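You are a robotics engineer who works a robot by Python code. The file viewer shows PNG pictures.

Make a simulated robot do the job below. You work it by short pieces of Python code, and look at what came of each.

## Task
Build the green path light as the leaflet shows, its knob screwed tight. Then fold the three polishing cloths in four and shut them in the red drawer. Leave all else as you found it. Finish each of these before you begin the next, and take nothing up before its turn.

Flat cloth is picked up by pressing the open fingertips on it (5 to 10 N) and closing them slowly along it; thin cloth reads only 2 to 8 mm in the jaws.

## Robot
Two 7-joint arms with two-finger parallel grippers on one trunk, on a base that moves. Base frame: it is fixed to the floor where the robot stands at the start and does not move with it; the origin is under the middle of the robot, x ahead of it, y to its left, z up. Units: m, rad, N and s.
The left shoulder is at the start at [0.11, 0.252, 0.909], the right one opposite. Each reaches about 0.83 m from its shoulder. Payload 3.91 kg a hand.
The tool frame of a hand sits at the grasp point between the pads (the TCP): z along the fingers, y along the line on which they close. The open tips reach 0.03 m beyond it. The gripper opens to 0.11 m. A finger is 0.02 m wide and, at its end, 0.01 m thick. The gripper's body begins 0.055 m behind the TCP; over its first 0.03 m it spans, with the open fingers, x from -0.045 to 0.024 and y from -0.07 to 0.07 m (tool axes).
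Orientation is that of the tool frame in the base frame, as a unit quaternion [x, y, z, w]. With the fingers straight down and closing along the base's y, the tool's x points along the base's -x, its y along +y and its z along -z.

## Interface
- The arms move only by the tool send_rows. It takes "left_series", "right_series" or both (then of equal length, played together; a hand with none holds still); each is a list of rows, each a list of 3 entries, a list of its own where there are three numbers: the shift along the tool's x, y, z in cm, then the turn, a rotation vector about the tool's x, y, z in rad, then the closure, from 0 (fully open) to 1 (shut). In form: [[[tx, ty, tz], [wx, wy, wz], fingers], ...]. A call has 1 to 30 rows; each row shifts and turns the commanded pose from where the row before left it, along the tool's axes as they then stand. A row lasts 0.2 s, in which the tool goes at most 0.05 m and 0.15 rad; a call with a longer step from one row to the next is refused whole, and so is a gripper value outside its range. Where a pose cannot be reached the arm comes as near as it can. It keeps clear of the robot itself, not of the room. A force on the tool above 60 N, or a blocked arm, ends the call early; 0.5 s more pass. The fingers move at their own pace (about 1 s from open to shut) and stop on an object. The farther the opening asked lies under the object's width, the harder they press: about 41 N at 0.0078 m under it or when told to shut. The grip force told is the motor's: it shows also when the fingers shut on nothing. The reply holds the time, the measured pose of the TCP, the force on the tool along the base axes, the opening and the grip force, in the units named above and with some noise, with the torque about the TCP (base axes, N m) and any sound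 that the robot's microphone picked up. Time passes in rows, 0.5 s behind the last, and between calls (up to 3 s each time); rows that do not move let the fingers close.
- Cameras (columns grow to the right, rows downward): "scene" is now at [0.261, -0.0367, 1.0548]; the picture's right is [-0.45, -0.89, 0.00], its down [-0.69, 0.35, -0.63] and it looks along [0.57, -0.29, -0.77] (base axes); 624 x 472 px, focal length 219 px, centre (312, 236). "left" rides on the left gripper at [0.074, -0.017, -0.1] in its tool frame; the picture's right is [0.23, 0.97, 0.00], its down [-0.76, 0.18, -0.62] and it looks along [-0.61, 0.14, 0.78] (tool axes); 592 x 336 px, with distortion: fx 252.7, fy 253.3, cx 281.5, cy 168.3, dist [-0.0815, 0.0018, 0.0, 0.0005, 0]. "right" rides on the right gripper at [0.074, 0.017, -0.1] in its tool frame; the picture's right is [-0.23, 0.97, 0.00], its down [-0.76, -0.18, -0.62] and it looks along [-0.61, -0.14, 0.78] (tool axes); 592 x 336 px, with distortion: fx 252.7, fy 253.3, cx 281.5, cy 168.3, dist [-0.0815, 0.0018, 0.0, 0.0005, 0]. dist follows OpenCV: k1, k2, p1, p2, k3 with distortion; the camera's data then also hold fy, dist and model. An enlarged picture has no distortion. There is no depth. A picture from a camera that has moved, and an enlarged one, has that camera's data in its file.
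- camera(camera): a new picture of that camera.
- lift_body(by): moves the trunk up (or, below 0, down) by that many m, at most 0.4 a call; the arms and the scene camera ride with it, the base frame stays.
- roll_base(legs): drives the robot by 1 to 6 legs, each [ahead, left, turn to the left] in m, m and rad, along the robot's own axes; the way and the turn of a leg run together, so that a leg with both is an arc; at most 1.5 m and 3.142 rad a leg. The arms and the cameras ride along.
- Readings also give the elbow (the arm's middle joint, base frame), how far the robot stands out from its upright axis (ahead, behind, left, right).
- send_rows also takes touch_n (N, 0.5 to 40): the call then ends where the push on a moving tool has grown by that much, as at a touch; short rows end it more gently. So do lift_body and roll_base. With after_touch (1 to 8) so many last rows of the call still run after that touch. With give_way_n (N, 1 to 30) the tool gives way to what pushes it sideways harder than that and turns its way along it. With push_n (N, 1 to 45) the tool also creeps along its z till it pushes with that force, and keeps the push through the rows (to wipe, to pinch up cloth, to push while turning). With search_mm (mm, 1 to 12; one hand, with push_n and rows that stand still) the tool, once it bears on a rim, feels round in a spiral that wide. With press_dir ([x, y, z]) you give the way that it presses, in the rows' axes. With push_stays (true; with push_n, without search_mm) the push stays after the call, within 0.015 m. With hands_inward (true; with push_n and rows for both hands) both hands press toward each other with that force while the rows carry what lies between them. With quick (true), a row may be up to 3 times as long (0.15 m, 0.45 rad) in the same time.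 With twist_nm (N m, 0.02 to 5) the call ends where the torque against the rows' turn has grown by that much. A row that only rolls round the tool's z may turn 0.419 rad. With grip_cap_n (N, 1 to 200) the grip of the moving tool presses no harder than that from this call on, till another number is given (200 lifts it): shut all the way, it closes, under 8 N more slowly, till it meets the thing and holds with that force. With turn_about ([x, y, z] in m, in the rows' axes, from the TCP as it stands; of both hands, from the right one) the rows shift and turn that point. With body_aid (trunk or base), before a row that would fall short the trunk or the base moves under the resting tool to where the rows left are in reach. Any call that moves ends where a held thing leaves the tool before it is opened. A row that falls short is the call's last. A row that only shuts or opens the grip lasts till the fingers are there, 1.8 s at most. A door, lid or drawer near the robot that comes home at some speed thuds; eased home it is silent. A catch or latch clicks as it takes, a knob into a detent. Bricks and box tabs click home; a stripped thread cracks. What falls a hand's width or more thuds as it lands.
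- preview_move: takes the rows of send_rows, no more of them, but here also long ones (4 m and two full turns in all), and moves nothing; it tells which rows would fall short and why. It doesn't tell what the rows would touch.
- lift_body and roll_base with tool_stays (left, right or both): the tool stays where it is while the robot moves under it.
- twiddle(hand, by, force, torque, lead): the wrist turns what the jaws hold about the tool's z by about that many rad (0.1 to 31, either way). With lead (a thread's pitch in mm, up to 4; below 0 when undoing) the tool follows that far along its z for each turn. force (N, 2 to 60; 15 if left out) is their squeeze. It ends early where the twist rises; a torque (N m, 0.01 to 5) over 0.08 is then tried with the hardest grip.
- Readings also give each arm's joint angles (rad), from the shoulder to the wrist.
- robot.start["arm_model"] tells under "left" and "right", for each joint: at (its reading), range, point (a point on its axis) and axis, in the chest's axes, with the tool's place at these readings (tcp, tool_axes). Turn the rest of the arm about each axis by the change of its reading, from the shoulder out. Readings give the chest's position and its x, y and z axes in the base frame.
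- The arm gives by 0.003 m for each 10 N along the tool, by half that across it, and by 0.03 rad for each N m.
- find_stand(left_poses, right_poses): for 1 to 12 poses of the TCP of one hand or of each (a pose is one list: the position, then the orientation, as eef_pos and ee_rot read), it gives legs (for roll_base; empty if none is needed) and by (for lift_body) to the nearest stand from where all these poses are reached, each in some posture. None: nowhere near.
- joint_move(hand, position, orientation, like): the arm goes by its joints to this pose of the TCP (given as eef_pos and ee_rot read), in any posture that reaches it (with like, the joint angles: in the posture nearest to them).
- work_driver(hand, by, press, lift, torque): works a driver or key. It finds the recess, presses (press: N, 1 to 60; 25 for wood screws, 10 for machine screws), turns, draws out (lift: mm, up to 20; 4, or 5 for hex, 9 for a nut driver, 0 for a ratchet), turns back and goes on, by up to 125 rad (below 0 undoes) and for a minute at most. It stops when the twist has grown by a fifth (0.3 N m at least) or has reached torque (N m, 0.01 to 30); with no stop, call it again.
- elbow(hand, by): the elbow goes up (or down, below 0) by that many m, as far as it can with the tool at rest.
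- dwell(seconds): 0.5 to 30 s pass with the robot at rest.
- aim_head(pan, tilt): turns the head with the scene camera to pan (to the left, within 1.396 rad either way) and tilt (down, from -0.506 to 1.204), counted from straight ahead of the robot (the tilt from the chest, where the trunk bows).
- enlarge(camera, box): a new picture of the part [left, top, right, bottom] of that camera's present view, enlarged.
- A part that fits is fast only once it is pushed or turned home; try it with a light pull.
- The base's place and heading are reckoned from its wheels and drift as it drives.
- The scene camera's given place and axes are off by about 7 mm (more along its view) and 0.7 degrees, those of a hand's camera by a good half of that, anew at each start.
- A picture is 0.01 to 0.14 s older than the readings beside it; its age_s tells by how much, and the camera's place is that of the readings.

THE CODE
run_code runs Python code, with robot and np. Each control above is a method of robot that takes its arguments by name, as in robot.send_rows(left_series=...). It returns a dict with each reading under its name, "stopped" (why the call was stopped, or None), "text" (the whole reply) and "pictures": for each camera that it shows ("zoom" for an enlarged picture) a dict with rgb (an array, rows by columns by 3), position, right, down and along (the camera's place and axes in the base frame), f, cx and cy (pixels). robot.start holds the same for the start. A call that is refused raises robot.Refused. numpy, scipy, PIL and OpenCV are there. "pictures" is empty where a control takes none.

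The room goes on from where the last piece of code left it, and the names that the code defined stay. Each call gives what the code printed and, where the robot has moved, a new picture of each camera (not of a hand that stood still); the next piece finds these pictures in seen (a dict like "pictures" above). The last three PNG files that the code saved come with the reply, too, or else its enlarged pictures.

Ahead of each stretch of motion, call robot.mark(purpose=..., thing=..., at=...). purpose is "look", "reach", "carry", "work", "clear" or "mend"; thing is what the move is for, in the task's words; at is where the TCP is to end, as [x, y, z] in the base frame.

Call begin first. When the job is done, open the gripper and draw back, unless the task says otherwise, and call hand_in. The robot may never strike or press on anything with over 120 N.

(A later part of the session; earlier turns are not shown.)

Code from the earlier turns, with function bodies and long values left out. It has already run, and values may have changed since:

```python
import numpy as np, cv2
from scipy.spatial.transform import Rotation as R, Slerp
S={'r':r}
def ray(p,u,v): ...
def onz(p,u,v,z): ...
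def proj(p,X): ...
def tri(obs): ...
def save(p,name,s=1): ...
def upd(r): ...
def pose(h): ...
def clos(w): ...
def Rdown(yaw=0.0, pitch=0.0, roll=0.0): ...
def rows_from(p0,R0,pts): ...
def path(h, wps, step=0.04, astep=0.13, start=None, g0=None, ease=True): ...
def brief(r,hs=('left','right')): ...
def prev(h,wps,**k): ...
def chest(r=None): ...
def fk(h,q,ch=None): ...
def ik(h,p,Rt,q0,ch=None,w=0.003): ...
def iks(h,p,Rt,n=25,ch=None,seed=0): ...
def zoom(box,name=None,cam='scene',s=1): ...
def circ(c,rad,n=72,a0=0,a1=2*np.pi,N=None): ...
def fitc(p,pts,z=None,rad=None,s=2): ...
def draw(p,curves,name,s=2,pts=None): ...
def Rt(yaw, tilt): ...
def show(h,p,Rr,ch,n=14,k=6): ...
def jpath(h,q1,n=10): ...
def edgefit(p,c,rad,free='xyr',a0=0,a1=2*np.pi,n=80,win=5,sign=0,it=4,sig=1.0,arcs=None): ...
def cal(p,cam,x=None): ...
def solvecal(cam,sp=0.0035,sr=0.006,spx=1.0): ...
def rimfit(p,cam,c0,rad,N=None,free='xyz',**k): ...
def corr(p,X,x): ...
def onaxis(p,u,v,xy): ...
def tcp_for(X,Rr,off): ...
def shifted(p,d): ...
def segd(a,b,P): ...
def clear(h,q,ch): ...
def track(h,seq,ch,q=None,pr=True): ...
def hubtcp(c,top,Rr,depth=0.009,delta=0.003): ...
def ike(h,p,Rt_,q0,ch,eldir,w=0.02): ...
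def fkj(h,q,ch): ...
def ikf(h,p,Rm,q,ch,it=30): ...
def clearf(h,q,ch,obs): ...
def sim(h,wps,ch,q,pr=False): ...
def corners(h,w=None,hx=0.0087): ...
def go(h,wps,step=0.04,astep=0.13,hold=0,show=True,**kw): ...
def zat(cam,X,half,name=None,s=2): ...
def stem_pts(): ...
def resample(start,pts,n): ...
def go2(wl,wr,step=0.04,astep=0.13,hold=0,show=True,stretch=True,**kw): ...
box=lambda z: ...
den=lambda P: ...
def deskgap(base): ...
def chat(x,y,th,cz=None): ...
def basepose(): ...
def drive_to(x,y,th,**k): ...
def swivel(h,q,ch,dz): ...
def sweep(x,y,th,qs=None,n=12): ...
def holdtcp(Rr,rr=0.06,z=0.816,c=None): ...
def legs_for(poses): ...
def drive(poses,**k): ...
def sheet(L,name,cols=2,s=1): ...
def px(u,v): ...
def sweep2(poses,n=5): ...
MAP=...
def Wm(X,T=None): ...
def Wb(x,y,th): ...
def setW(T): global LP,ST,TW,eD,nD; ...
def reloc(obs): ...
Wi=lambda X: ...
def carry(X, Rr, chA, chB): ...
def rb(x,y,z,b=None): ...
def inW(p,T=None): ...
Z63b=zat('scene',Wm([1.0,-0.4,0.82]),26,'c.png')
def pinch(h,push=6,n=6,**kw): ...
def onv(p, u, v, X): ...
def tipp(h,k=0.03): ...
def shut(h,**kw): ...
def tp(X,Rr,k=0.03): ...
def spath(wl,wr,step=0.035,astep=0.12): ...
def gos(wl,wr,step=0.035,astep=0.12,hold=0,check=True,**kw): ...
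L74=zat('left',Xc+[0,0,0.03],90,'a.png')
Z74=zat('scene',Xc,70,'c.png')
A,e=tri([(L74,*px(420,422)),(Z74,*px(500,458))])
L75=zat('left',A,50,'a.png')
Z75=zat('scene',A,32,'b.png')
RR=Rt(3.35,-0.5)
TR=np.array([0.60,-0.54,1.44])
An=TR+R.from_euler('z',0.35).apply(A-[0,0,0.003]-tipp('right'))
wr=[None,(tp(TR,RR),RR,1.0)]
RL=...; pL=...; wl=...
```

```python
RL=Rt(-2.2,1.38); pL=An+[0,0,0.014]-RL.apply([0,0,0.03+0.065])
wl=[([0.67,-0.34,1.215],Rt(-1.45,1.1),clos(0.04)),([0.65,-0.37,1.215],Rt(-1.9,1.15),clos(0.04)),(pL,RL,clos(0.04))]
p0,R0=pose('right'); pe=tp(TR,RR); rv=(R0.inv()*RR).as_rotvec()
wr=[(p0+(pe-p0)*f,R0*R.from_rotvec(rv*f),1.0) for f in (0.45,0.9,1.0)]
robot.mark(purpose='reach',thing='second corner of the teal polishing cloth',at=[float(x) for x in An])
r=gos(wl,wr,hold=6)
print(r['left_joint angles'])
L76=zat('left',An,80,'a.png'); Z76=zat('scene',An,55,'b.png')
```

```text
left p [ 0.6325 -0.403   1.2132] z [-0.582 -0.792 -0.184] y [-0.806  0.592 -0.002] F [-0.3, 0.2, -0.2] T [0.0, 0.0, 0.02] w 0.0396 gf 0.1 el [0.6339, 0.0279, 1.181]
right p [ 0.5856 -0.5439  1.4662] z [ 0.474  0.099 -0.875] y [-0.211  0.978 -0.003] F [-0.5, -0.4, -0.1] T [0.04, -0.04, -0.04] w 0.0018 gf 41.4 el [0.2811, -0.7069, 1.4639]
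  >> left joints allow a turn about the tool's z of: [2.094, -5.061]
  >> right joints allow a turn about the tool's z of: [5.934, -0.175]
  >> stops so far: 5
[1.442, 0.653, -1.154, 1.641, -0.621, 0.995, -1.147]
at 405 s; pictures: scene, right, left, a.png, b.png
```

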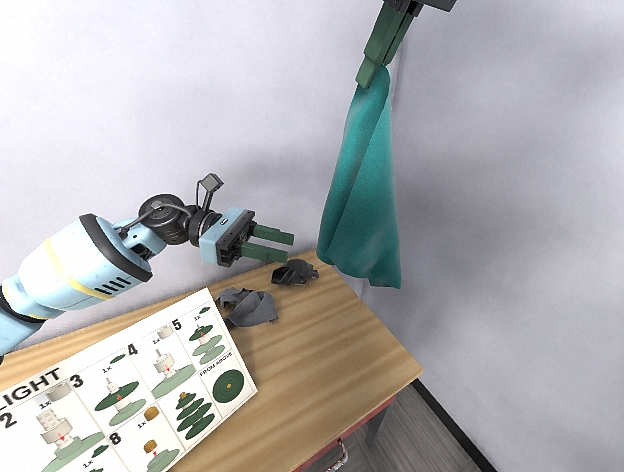

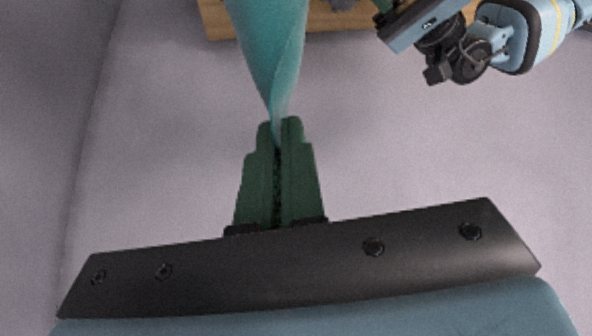

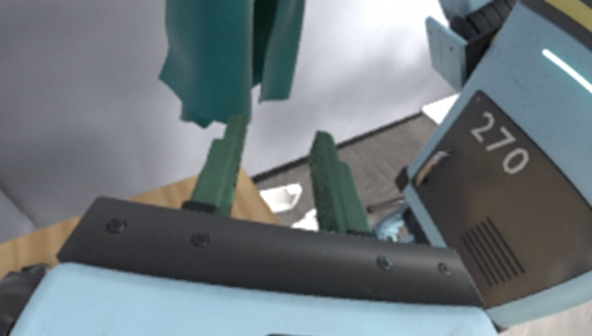

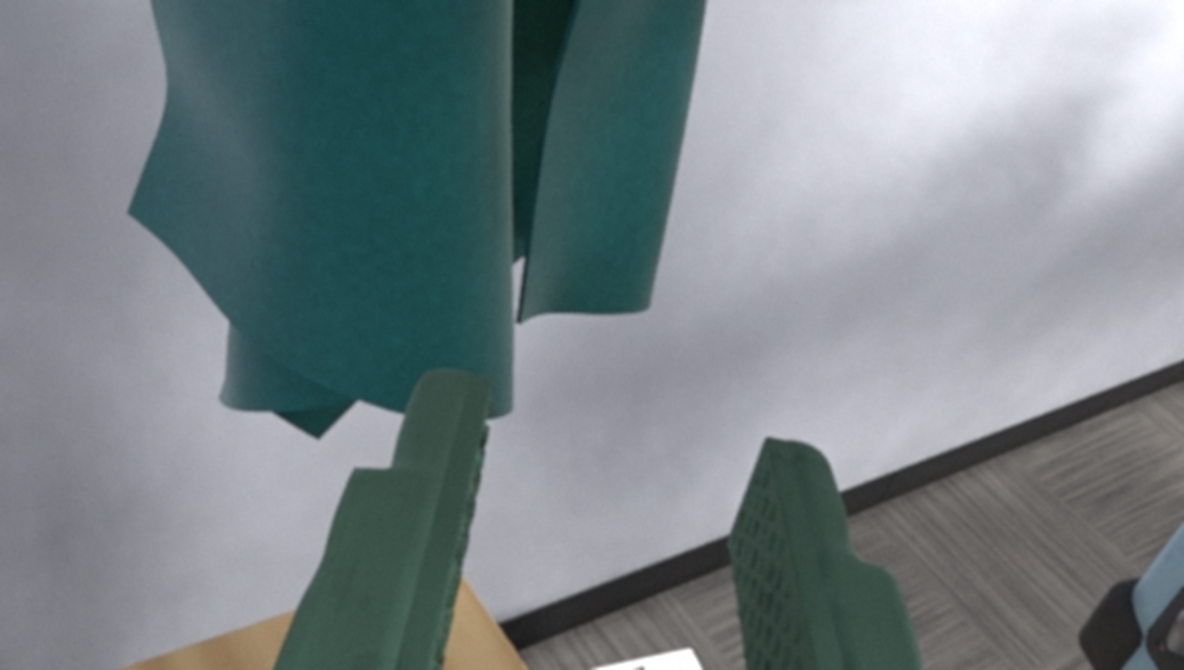

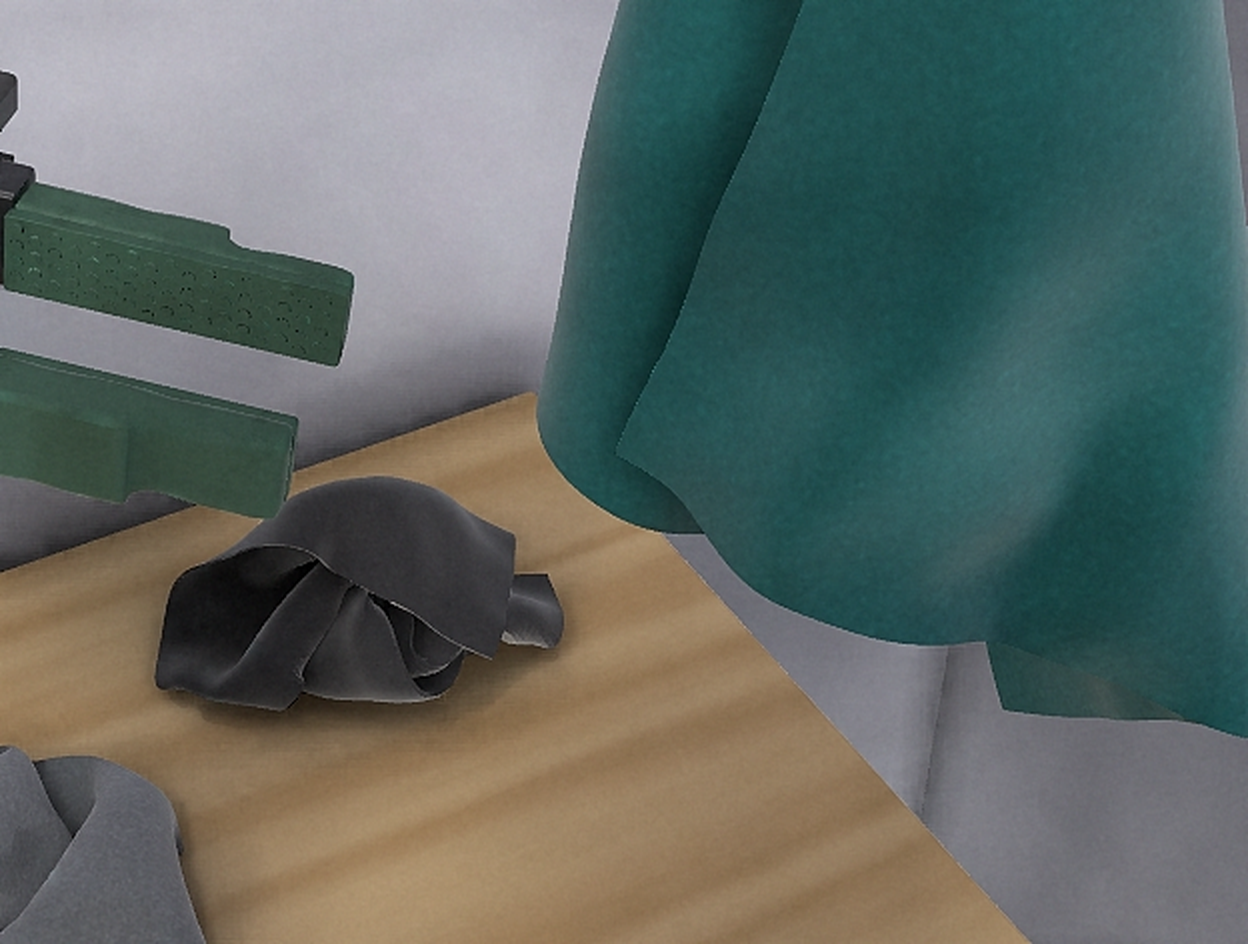

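```python
def headfix(Z,h,obs):
    # obs: {index of fingertip corner: (u,v) in the 2x picture}; returns picture with shifted centre
    pr=proj(Z,corners(h)); d=np.mean([np.array(px(*uv))-pr[i] for i,uv in obs.items()],0); q=dict(Z); q['cx']=Z['cx']+d[0]; q['cy']=Z['cy']+d[1]; print('offset',(d*2).round(0)); return q
print((proj(Z76,corners('left'))*2).round(0).tolist())
Zc=headfix(Z76,'left',{0:(353,273),1:(338,365)})
p,Rr=pose('left'); loc=lambda X:Rr.inv().apply(X-p).round(4)
A,e=tri([(L76,*px(520,322)),(Zc,*px(617,452))]); print('A',A,e,loc(A))
for n,a,b_ in [('A2',(650,308),(720,560)),('fold',(485,418),(660,532)),('foldL',(400,410),(560,470))]:
    X,e=tri([(L76,*px(*a)),(Zc,*px(*b_))]); print(n,X,e,loc(X))
```

```text
[[347.0, 264.0], [338.0, 329.0], [300.0, 378.0], [291.0, 445.0]]
offset [ 2. 22.]
A [ 0.593  -0.4851  1.1841] [0.0027, 0.0027] [-0.0121 -0.0168  0.0933]
A2 [ 0.557  -0.4878  1.1799] [0.0017, 0.0017] [-0.0119  0.0107  0.1172]
fold [ 0.5931 -0.4949  1.154 ] [0.0005, 0.0005] [-0.0403 -0.0226  0.1066]
foldL [ 0.6168 -0.4856  1.1641] [0.0049, 0.0049] [-0.0344 -0.0362  0.0836]
at 405 s; pictures: none, as the robot has not moved
```

```python
a=Rr.inv().apply(A-p)
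W1=p+Rr.apply([0,a[1]+0.016,a[2]-0.03-0.02]); W2=p+Rr.apply([0,a[1]+0.016,a[2]-0.03+0.006]); W3=p+Rr.apply([0,a[1]+0.021,a[2]-0.03+0.02])
r=go('left',[(W1,Rr,clos(0.04),0.03),(W2,Rr,clos(0.04),0.013),(W3,Rr,clos(0.04),0.008)],hold=1)
L77=zat('left',tipp('left',0.02),70,'a.png'); Z77=zat('scene',A,45,'b.png')
```

```text
left p [ 0.5806 -0.4669  1.1974] z [-0.582 -0.792 -0.184] y [-0.806  0.592 -0.002] F [-0.3, 0.0, -0.1] T [0.01, 0.01, 0.0] w 0.0396 gf 0.0 el [0.6392, -0.017, 1.1771]
  >> left joints allow a turn about the tool's z of: [2.269, -5.236]
  >> stops so far: 5
at 408 s; pictures: scene, left, a.png, b.png
```

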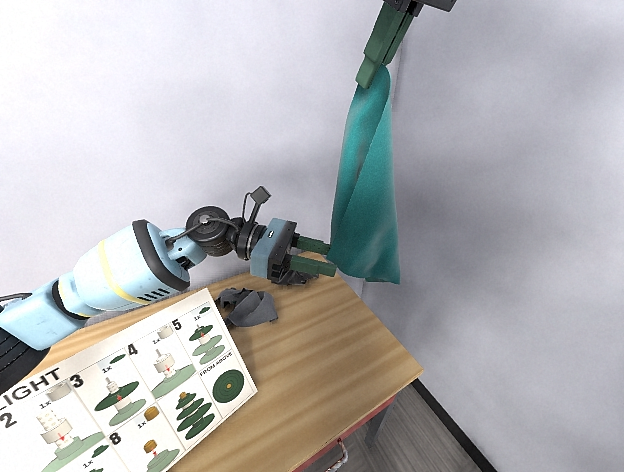

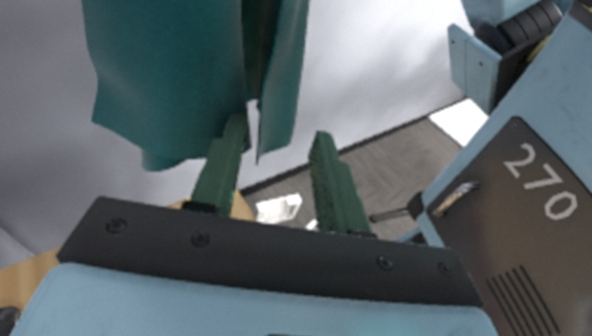

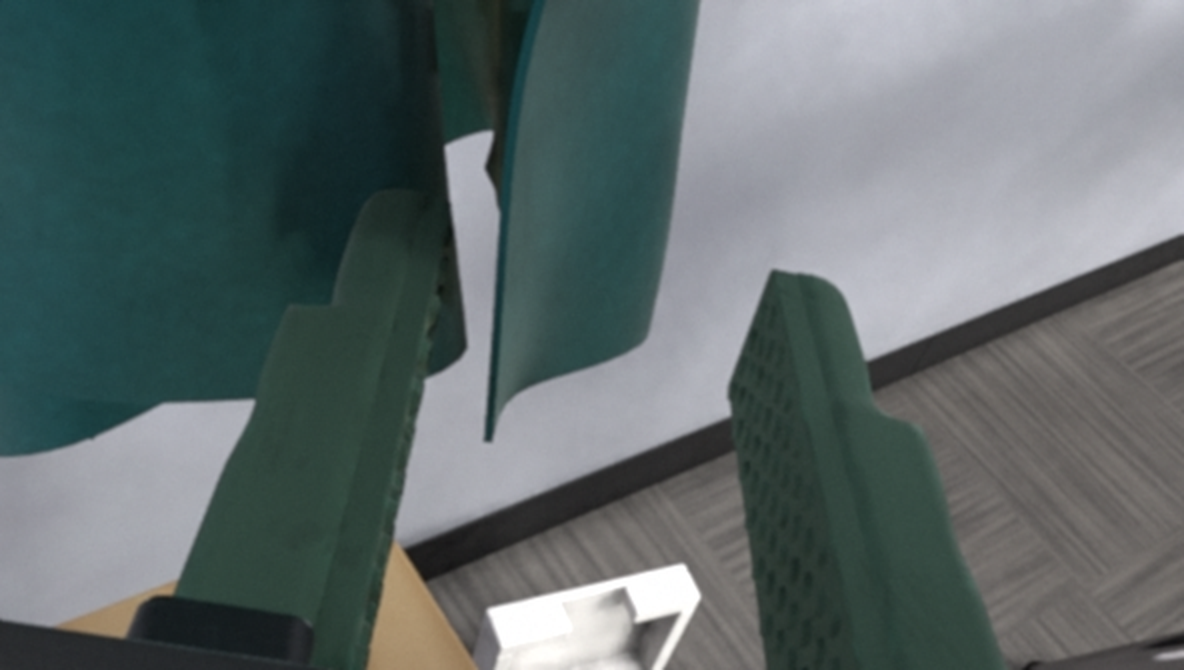

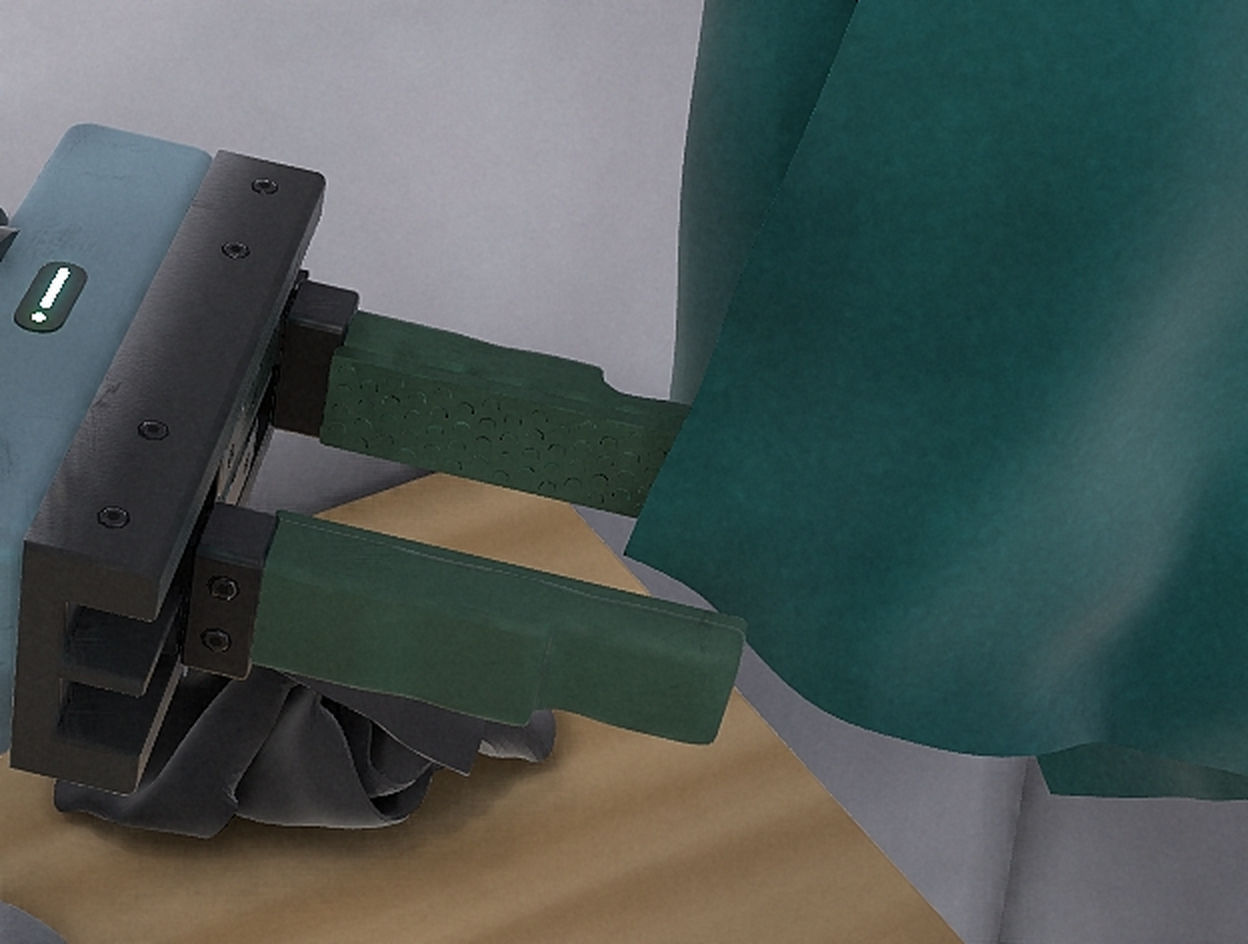

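```python
p,Rr=pose('left'); print((proj(Z77,corners('left'))*2).round(0).tolist())
Zc=headfix(Z77,'left',{2:(742,620)})
A,e=tri([(L77,*px(488,441)),(Zc,*px(625,553))]); a=Rr.inv().apply(A-p); print(a,e)
dz=float(np.clip(a[2]-0.007,0,0.008))
robot.mark(purpose='work',thing='grip the second corner of the teal polishing cloth',at=[float(x) for x in p])
r=go('left',[(p+Rr.apply([0,-0.001,dz]),Rr,clos(0.025),0.02)],show=False)
r=shut('left')
L78=zat('left',tipp('left',0.02),70,'a.png'); Z78=zat('scene',A,45,'b.png')
```

```text
[[768.0, 420.0], [743.0, 498.0], [752.0, 574.0], [726.0, 654.0]]
offset [-10.  45.]
[-0.0103 -0.0112  0.0115] [0.0009, 0.0009]
left p [ 0.5788 -0.4709  1.1965] z [-0.58  -0.794 -0.183] y [-0.807  0.591 -0.003] F [-0.2, -0.1, -0.2] T [0.0, 0.0, -0.02] w 0.0018 gf 41.1 el [0.6391, -0.021, 1.177]
  >> left joints allow a turn about the tool's z of: [2.269, -5.236]
  >> stops so far: 5
at 409 s; pictures: scene, left, a.png, b.png
```

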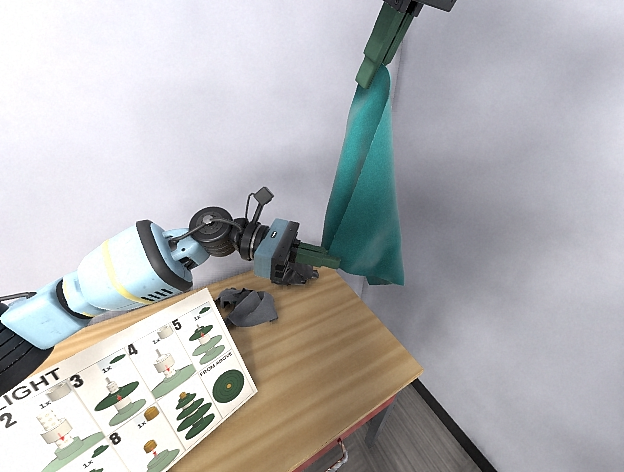

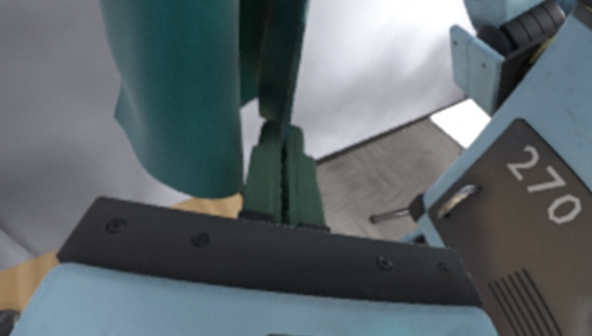

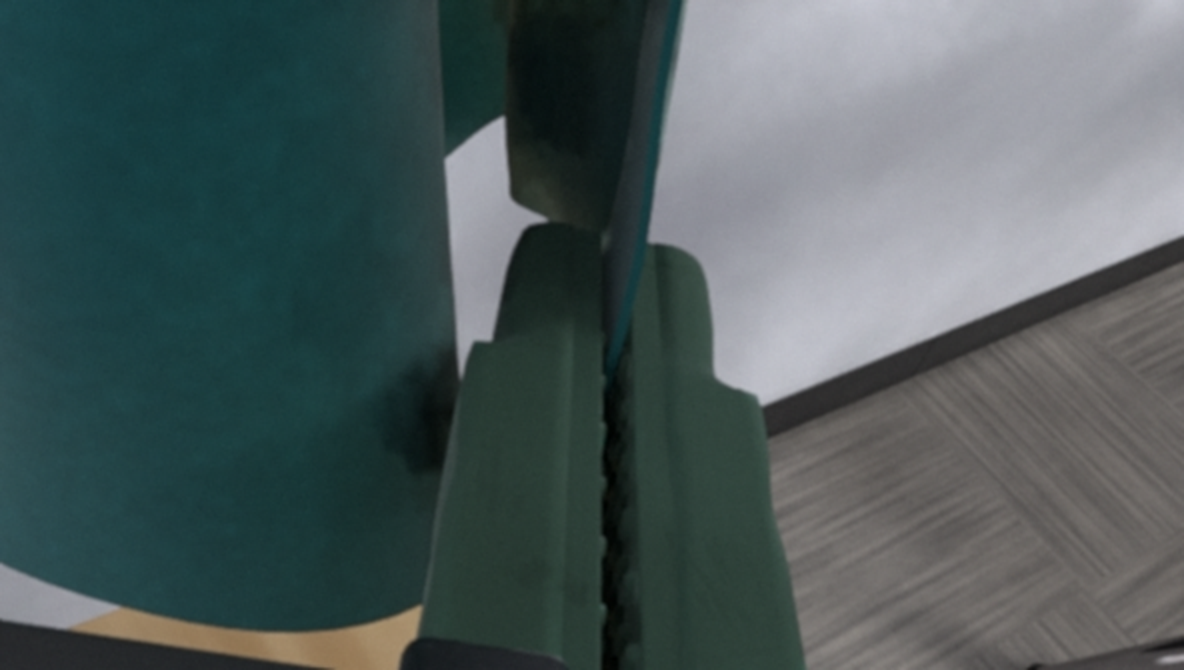

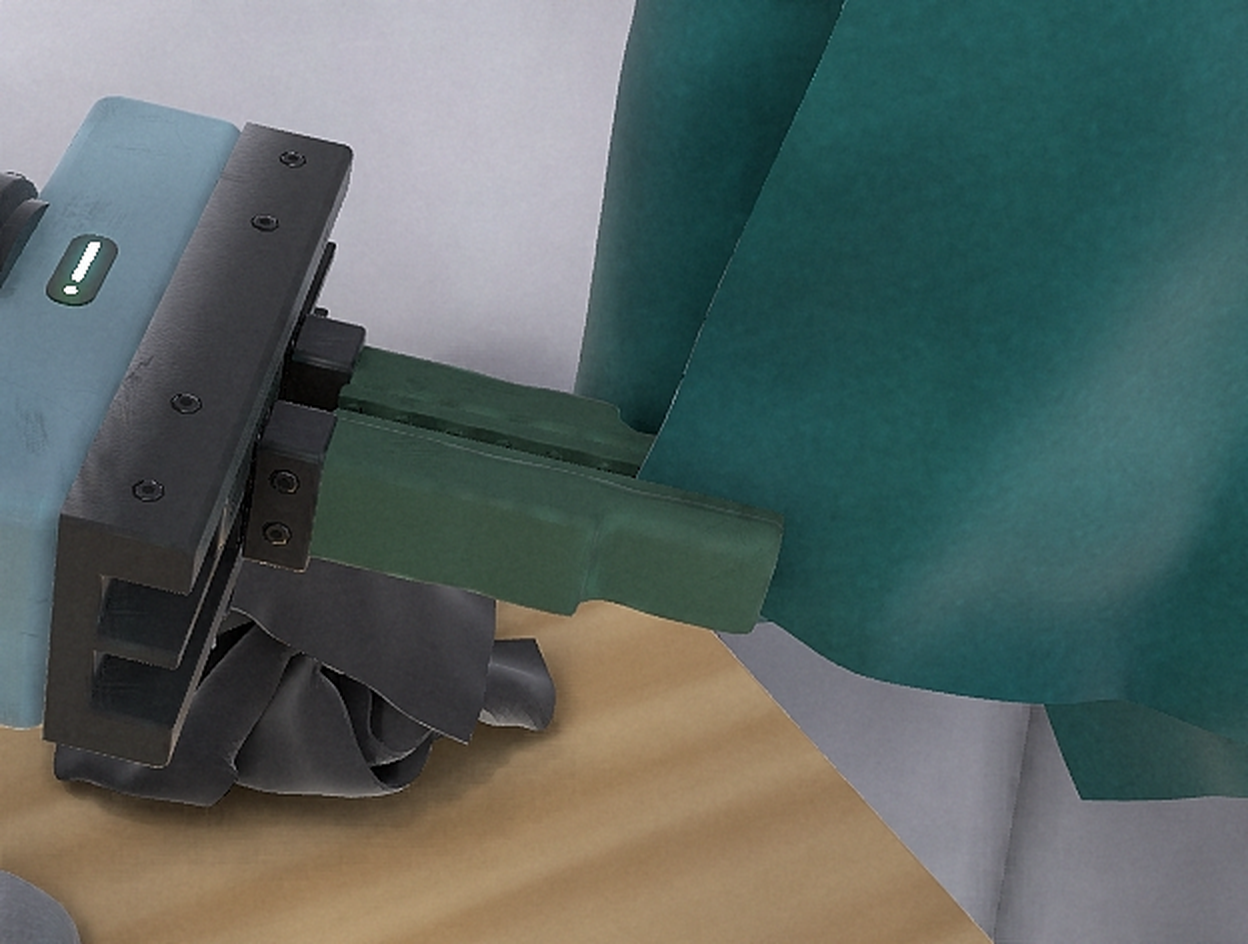

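```python
CO={'left':np.array([-0.010,0,0.004]),'right':np.array([-0.011,0,0.006])}
def cpos(h): p,Rr=pose(h); return p+Rr.apply(CO[h])
print('AB',np.linalg.norm(cpos('left')-cpos('right')))
FR=np.array([0.443,-0.712,0.8]); DY=0.018
def uv(u,v,z=0.0): return FR+R.from_euler('z',DY).apply([u,v,z])
def touv(X): return R.from_euler('z',-DY).apply(np.array(X)-FR)
WF=dict(O=uv(0.058,0.185),f=-0.23)
def wf(s,t,h=0.0): return WF['O']+R.from_euler('z',WF['f']).apply([s,t,h])
def towf(X): return R.from_euler('z',-WF['f']).apply(np.array(X)-WF['O'])
def Rh(h,lean=0.0,tin=0.15):
    sg=1 if h=='left' else -1
    return R.from_euler('z',WF['f'])*R.from_euler('y',-lean)*Rt(-sg*np.pi/2,tin)
def both(s,H,lean=0.0,Lh=0.278,g=1.0,st=None,t0=0.0,tin=0.15):
    out=[]
    for h,sg in (('left',1),('right',-1)):
        Rr=Rh(h,lean,tin); X=wf(s,t0+sg*Lh/2,H); c=CO[h]; tipc=np.array([c[0],0,0.03])
        p=X-Rr.apply(tipc); p+=R.from_euler('z',WF['f']).apply([0,towf(X)[1]-towf(p+Rr.apply(c))[1],0])
        out.append((p,Rr,g) if st is None else (p,Rr,g,st))
    return out
def seq(L): return [a for a,b in L],[b for a,b in L]
def simboth(wl,wr,ch=None,qs=None):
    res={}
    for h,w in (('left',wl),('right',wr)):
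        q=np.array((qs or {}).get(h,S['r'][h+'_joint angles']))
        for i,wp in enumerate(w):
            if wp is None: continue
            q,o=sim(h,[wp],ch or chest(),q); print(h,i,np.round(o,3),q.round(2),fkj(h,q,ch or chest())[2][3].round(2))
        res[h]=q
    return res
LAY=[both(0.22,0.31,0.45),both(0.21,0.25,0.45),both(0.10,0.215,0.35),both(0.0,0.16,0.25),both(-0.05,0.12,0.2),both(0.0,0.11,0.05),both(0.09,0.07,0.0),both(0.12,0.012,-0.1)]
mid=[((tp([0.60,-0.44,1.19],Rt(-2.0,0.9)),Rt(-2.0,0.9),1.0),(tp([0.60,-0.60,1.36],Rt(2.4,-0.3)),Rt(2.4,-0.3),1.0))]
wl,wr=seq(mid+LAY); simboth(wl,wr)
P=spath(wl[:2],wr[:2]); print([round(float(np.linalg.norm(a[0]+a[1].apply(CO['left'])-b[0]-b[1].apply(CO['right']))),3) for a,b in zip(P['left'],P['right'])])
```

```text
AB 0.2892890425532237
left 0 [0.    0.697 0.379 0.085] [ 1.89  0.65 -1.54  1.82 -0.97  0.86 -0.59] [0.64 0.02 1.3 ]
left 1 [0.    0.567 0.416 0.169] [ 2.17  0.24 -2.    1.54 -1.57  1.06 -0.13] [ 0.62 -0.1   1.38]
left 2 [0.    0.499 0.484 0.141] [ 2.1   0.23 -2.07  1.59 -1.69  0.98 -0.01] [ 0.62 -0.11  1.35]
left 3 [0.    0.491 0.484 0.144] [ 2.12  0.22 -2.07  1.9  -1.75  1.    0.3 ] [ 0.62 -0.11  1.36]
left 4 [0.    0.418 0.485 0.15 ] [ 2.03  0.15 -2.1   2.1  -1.88  1.01  0.61] [ 0.62 -0.14  1.33]
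left 5 [0.    0.368 0.487 0.166] [ 1.94  0.08 -2.13  2.15 -1.99  1.03  0.77] [ 0.62 -0.16  1.3 ]
left 6 [0.    0.422 0.482 0.126] [ 1.92  0.17 -2.14  1.94 -1.71  0.88  0.38] [ 0.63 -0.13  1.29]
left 7 [0.    0.41  0.475 0.069] [ 1.79  0.18 -2.14  1.56 -1.49  0.86 -0.07] [ 0.63 -0.13  1.25]
left 8 [0.    0.439 0.472 0.024] [ 1.6   0.13 -2.1   1.22 -1.34  0.91 -0.39] [ 0.62 -0.15  1.19]
right 0 [0.    0.24  0.968 0.473] [ 2.51  0.43 -1.76  1.35 -1.21  1.77 -1.9 ] [ 0.3  -0.69  1.47]
right 1 [0.    0.326 0.968 0.445] [ 2.09  0.72 -1.93  1.52 -1.43  1.01 -0.99] [ 0.29 -0.78  1.33]
right 2 [0.    0.579 0.968 0.426] [ 2.01  0.75 -1.99  1.58 -1.53  0.89 -0.92] [ 0.28 -0.79  1.31]
right 3 [0.    0.49  0.968 0.425] [ 2.06  0.95 -2.08  1.96 -1.66  0.93 -0.72] [ 0.22 -0.82  1.31]
right 4 [0.    0.291 0.968 0.426] [ 2.02  1.1  -2.18  2.22 -1.82  0.95 -0.58] [ 0.17 -0.83  1.28]
right 5 [0.    0.202 0.968 0.421] [ 1.95  1.16 -2.25  2.31 -1.96  0.93 -0.51] [ 0.15 -0.84  1.26]
right 6 [0.    0.333 0.968 0.404] [ 1.93  0.96 -2.21  2.03 -1.62  0.94 -0.71] [ 0.22 -0.82  1.27]
right 7 [0.    0.384 0.968 0.383] [ 1.78  0.71 -2.14  1.57 -1.39  0.94 -0.97] [ 0.3  -0.79  1.25]
right 8 [0.    0.446 0.968 0.371] [ 1.61  0.53 -2.09  1.18 -1.24  1.01 -1.19] [ 0.34 -0.75  1.2 ]
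[0.283, 0.277, 0.272, 0.269, 0.266, 0.264, 0.263, 0.264, 0.265, 0.259, 0.255, 0.252, 0.251, 0.251, 0.254, 0.257, 0.263, 0.27, 0.278]
at 409 s; pictures: none, as the robot has not moved
```

```python
wl,wr=seq(mid+[both(0.21,0.32,0.45,Lh=0.284)])
robot.mark(purpose='work',thing='spread the teal polishing cloth',at=[float(x) for x in wr[-1][0]])
r=gos(wl,wr,hold=3)
Z79=zat('scene',wf(0.21,0,0.17),120,'a.png')
```

```text
left p [ 0.7198 -0.4412  1.1485] z [ 0.387 -0.239 -0.89 ] y [-0.877  0.203 -0.436] F [-0.1, 0.2, -0.3] T [-0.01, 0.03, -0.04] w 0.0018 gf 40.8 el [0.614, -0.096, 1.3851]
right p [ 0.6568 -0.6997  1.1483] z [ 0.451  0.046 -0.891] y [ 0.878 -0.203  0.433] F [-0.4, -0.6, 0.0] T [0.05, -0.03, 0.09] w 0.0018 gf 41.2 el [0.2739, -0.7889, 1.338]
  >> left joints allow a turn about the tool's z of: [2.793, -3.142]
  >> right joints allow a turn about the tool's z of: [4.189, -1.92]
  >> stops so far: 5
at 414 s; pictures: scene, right, left, a.png
```

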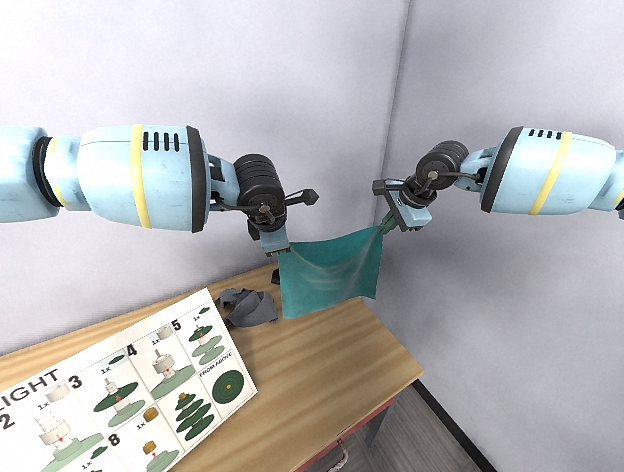

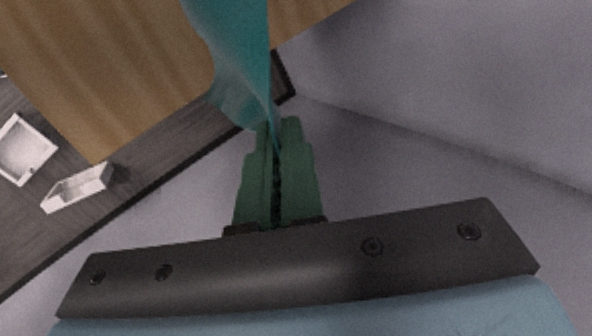

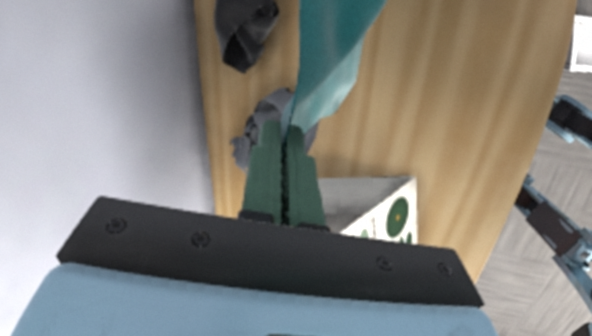

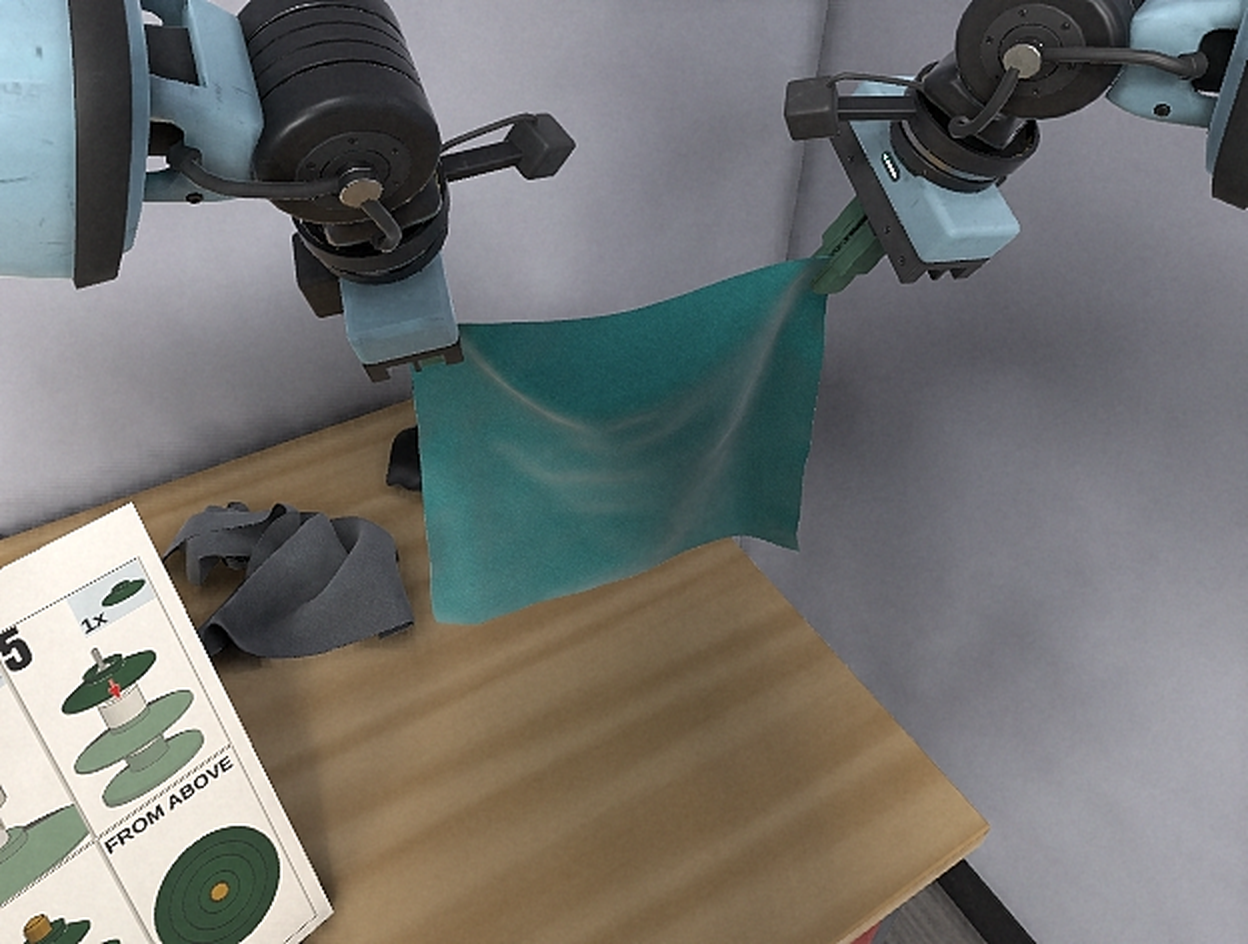

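```python
R79=zat('right',wf(0.21,-0.14,0.05),60,'a.png'); L79=zat('left',wf(0.21,0.14,0.05),60,'b.png')
for n,uvv in dict(BR=(797,549),BL=(436,622)).items():
    o,d=ray(Z79,*px(*uvv)); f=np.array([np.cos(WF['f']),np.sin(WF['f']),0]); X=o+d*((wf(0.21,0)-o)@f)/(d@f); print(n,towf(X))
print(towf(cpos('left')),towf(cpos('right')))
print('leaflet TR',Wm(MAP['lTR']),touv(Wm(MAP['lTR'])), tri([(Z79,*px(133,502)),(inW(Z63b,[0,0,0]),*px(400,303))]))
```

```text
BR [ 0.21   -0.158   0.0381]
BL [0.21   0.1506 0.0454]
[0.1993 0.1425 0.3436] [ 0.1978 -0.1429  0.3415]
leaflet TR [ 0.7249 -0.2554  1.065 ] [0.2901 0.4514 0.265 ] (array([ 0.7496, -0.2623,  1.0547]), [0.0019, 0.0019])
at 417 s; pictures: a.png, b.png
```

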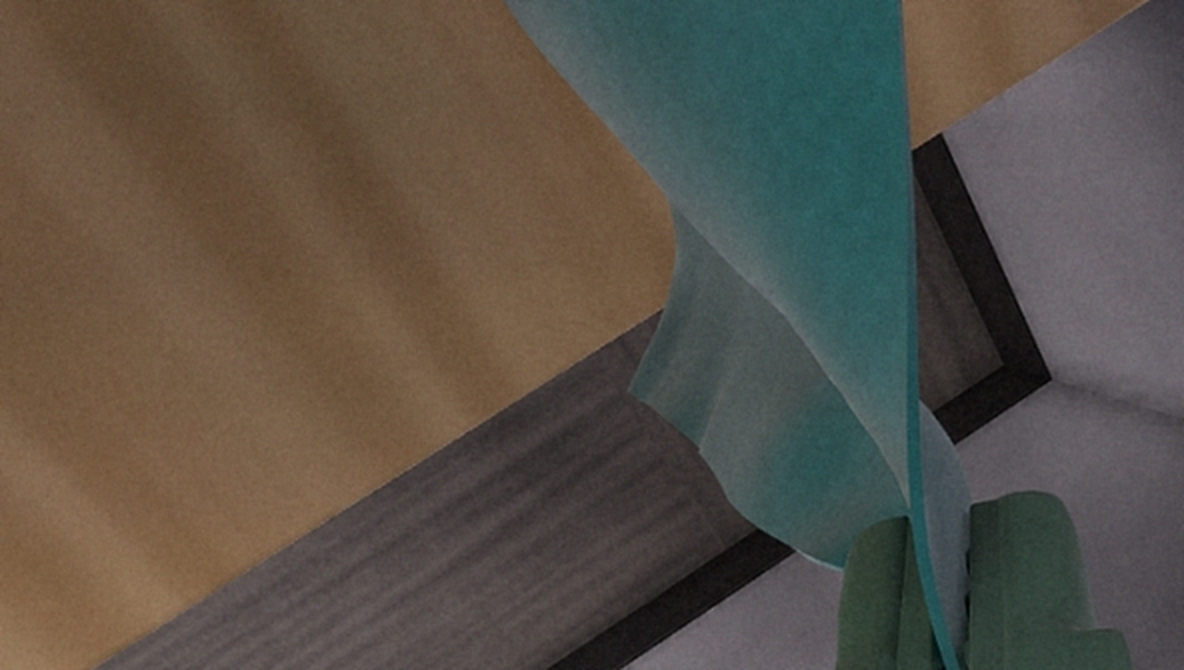

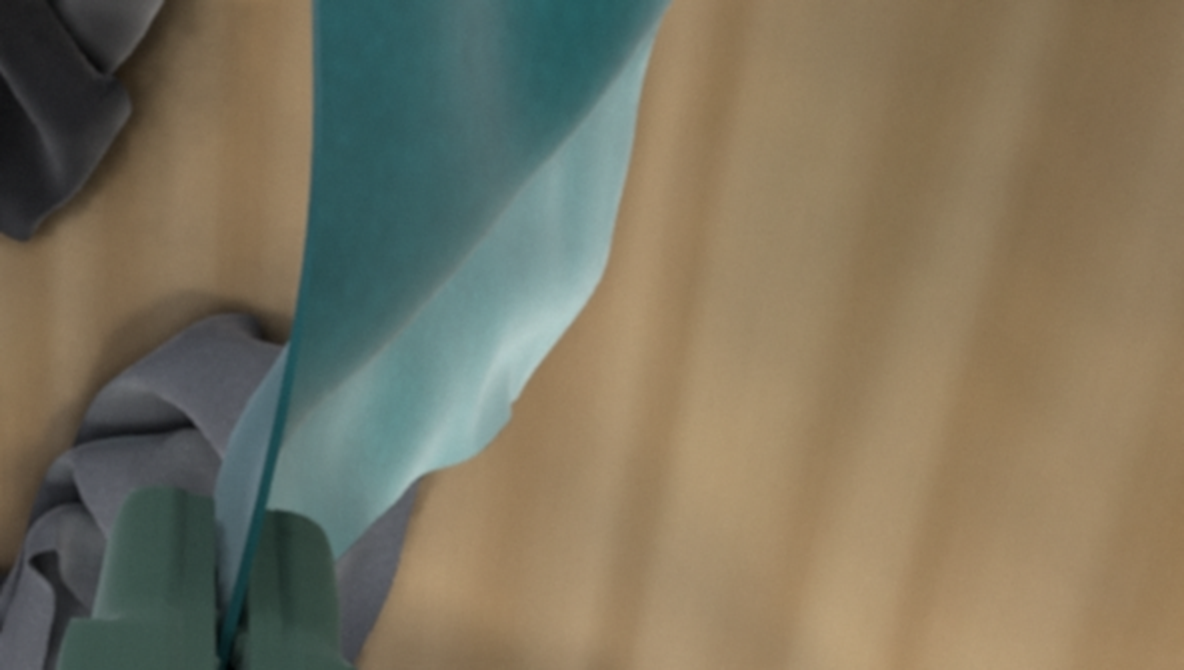

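```python
def lay(leanE=0.1,tin=0.15,Lh=0.292):
    return [both(0.205,0.27,0.45,Lh,t0=0.02),both(0.10,0.225,0.35,Lh,t0=0.012),both(0.0,0.17,0.25,Lh,t0=0.003),both(-0.055,0.125,0.2,Lh),both(0.0,0.115,0.15,Lh,tin=tin),both(0.09,0.07,leanE,Lh,tin=tin),both(0.125,0.012,leanE,Lh,tin=tin),both(0.16,0.02,leanE,Lh,tin=tin)]
for O,f in [((0.05,0.195),-0.18),((0.05,0.185),-0.18),((0.04,0.18),-0.1)]:
  WF=dict(O=uv(*O),f=f); print(O,f,'corners',[touv(wf(s,t))[:2].round(3).tolist() for s,t in [(0,-.15),(.15,-.15),(.15,.15),(0.2,-0.13),(0.2,0.17)]])
  for le,tin,dz in [(0.1,0.15,0),(0.1,0.0,0),(0.0,0.05,0),(0.1,0.05,0.05),(0.25,0.05,0)]:
    wl,wr=seq(lay(le,tin)); q=swivel('left',np.array(S['r']['left_joint angles']),chest(),dz)
    q,o=sim('left',wl,chest(),q); q2,o2=sim('right',wr,chest(),S['r']['right_joint angles']); print('  ',le,tin,dz,np.round(o,3),q.round(2),np.round(o2[:2],3),q2[3].round(2))
```

```text
(0.05, 0.195) -0.18 corners [[0.02, 0.048], [0.168, 0.018], [0.227, 0.313], [0.221, 0.028], [0.28, 0.322]]
   0.1 0.15 0 [0.    0.285 0.469 0.027] [ 1.71  0.17 -2.21  1.41 -1.6   0.77 -0.08] [0.    0.175] 1.25
   0.1 0.0 0 [0.    0.285 0.476 0.042] [ 1.7   0.09 -2.21  1.32 -1.57  0.93 -0.09] [0.    0.175] 1.29
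   0.0 0.05 0 [0.    0.285 0.473 0.026] [ 1.66  0.13 -2.15  1.26 -1.44  0.94 -0.25] [0.    0.175] 1.15
   0.1 0.05 0.05 [0.    0.063 0.487 0.054] [ 1.83 -0.01 -2.46  1.35 -1.32  0.68 -0.12] [0.    0.175] 1.28
   0.25 0.05 0 [0.    0.266 0.476 0.055] [ 1.75  0.09 -2.29  1.47 -1.82  0.83  0.2 ] [0.    0.175] 1.43
(0.05, 0.185) -0.18 corners [[0.02, 0.038], [0.168, 0.008], [0.227, 0.303], [0.221, 0.018], [0.28, 0.312]]
   0.1 0.15 0 [0.    0.318 0.472 0.03 ] [ 1.7   0.15 -2.2   1.37 -1.59  0.78 -0.09] [0.    0.194] 1.23
   0.1 0.0 0 [0.    0.318 0.478 0.047] [ 1.69  0.07 -2.2   1.28 -1.55  0.94 -0.1 ] [0.    0.194] 1.27
   0.0 0.05 0 [0.    0.318 0.475 0.031] [ 1.65  0.1  -2.14  1.22 -1.43  0.95 -0.26] [0.    0.194] 1.13
   0.1 0.05 0.05 [0.    0.076 0.487 0.058] [ 1.82 -0.03 -2.44  1.31 -1.31  0.7  -0.13] [0.    0.194] 1.26
   0.25 0.05 0 [0.    0.271 0.478 0.058] [ 1.74  0.07 -2.28  1.43 -1.79  0.84  0.18] [0.    0.194] 1.41
(0.04, 0.18) -0.1 corners [[0.022, 0.031], [0.171, 0.013], [0.207, 0.311], [0.223, 0.027], [0.259, 0.325]]
   0.1 0.15 0 [0.    0.306 0.473 0.041] [ 1.73  0.15 -2.24  1.47 -1.66  0.76  0.11] [0.    0.228] 1.21
   0.1 0.0 0 [0.    0.323 0.479 0.054] [ 1.71  0.08 -2.22  1.38 -1.59  0.93  0.07] [0.    0.228] 1.26
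   0.0 0.05 0 [0.    0.331 0.474 0.036] [ 1.68  0.12 -2.16  1.33 -1.48  0.92 -0.09] [0.    0.228] 1.12
   0.1 0.05 0.05 [0.    0.046 0.488 0.068] [ 1.86 -0.04 -2.48  1.41 -1.35  0.66  0.05] [0.    0.228] 1.25
   0.25 0.05 0 [0.    0.253 0.479 0.069] [ 1.76  0.06 -2.3   1.51 -1.83  0.85  0.35] [0.    0.228] 1.4
at 417 s; pictures: none, as the robot has not moved
```

```python
WF=dict(O=uv(0.042,0.185),f=-0.12); Lh=0.292
L_=[both(0.215,0.295,0.45,Lh,t0=0.015),both(0.175,0.255,0.42,Lh,t0=0.015),both(0.09,0.222,0.35,Lh,t0=0.01),both(0.0,0.17,0.25,Lh,t0=0.003),both(-0.055,0.125,0.2,Lh)]
wl,wr=seq(L_)
robot.mark(purpose='work',thing='lay the teal polishing cloth down for the first fold',at=[float(x) for x in wr[-1][0]])
r=gos(wl,wr,step=0.025,hold=1)
Z80=zat('scene',wf(0.1,0,0.0),90,'a.png')
```

```text
left p [ 0.4374 -0.3816  0.9549] z [ 0.178 -0.168 -0.969] y [-0.973  0.119 -0.2  ] F [0.2, 0.2, -0.3] T [-0.03, -0.03, -0.05] w 0.0018 gf 41.0 el [0.61, -0.1827, 1.297]
right p [ 0.4055 -0.6527  0.9555] z [ 0.212  0.129 -0.969] y [ 0.973 -0.12   0.197] F [-0.5, -0.4, -0.2] T [0.03, -0.14, 0.02] w 0.0018 gf 41.3 el [0.1281, -0.837, 1.2561]
  >> left joints allow a turn about the tool's z of: [1.92, -2.618]
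  >> right joints allow a turn about the tool's z of: [3.665, -2.269]
  >> stops so far: 5
at 421 s; pictures: scene, right, left, a.png
```

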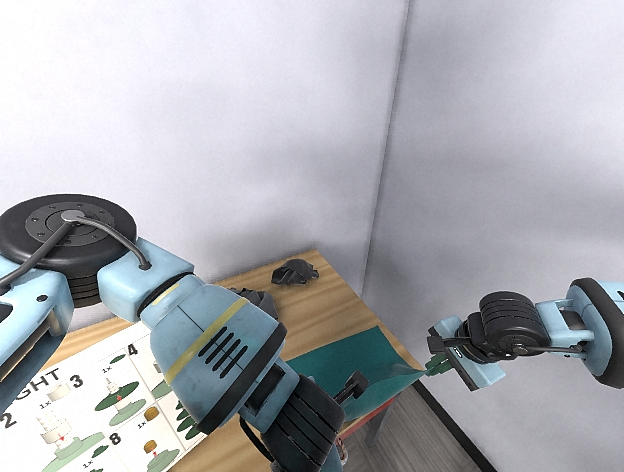

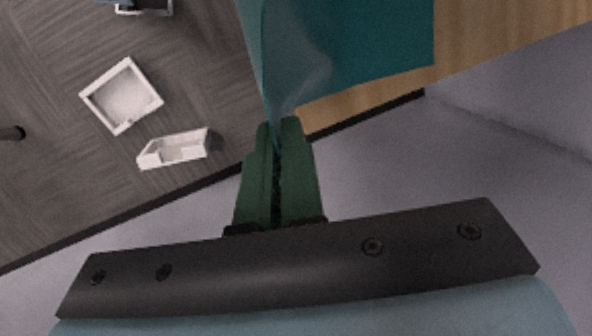

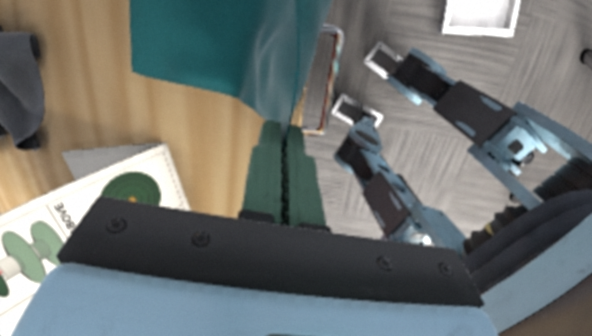

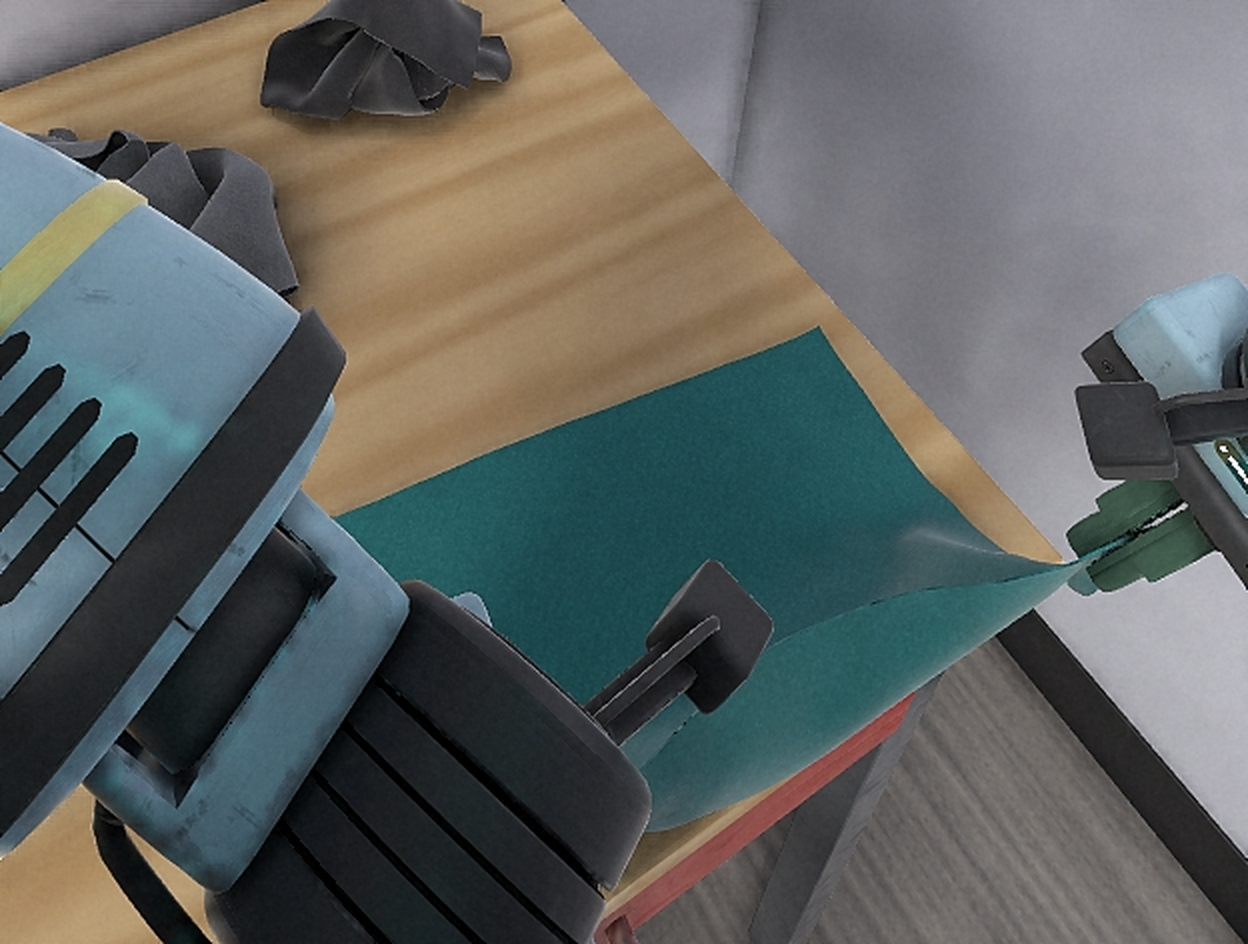

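```python
R80=cal(seen['right'],'right'); L80=cal(seen['left'],'left')
Cc=onz(R80,434,64.5,0.802); Dd=onz(L80,132,71.5,0.802); print(towf(Cc),towf(Dd),np.linalg.norm(Cc-Dd),towf(onz(Z80,*px(820,326),0.802)))
R80z=zat('right',Cc,60,'a.png'); L80z=zat('left',Dd,60,'b.png')
print(proj(R80z,Cc)*2,proj(L80z,Dd)*2)
print('drawer handle',[touv(onz(L80,*x,0.72)).round(3) for x in [(341,30),(324,131)]])
```

```text
[ 0.1353 -0.1472  0.002 ] [0.1374 0.154  0.002 ] 0.30118953233159956 [ 0.1404 -0.1495  0.002 ]
[[518.3398 384.8655]] [[669.164  382.3062]]
drawer handle [array([-0.028,  0.257, -0.08 ]), array([-0.028,  0.386, -0.08 ])]
at 421 s; pictures: a.png, b.png
```

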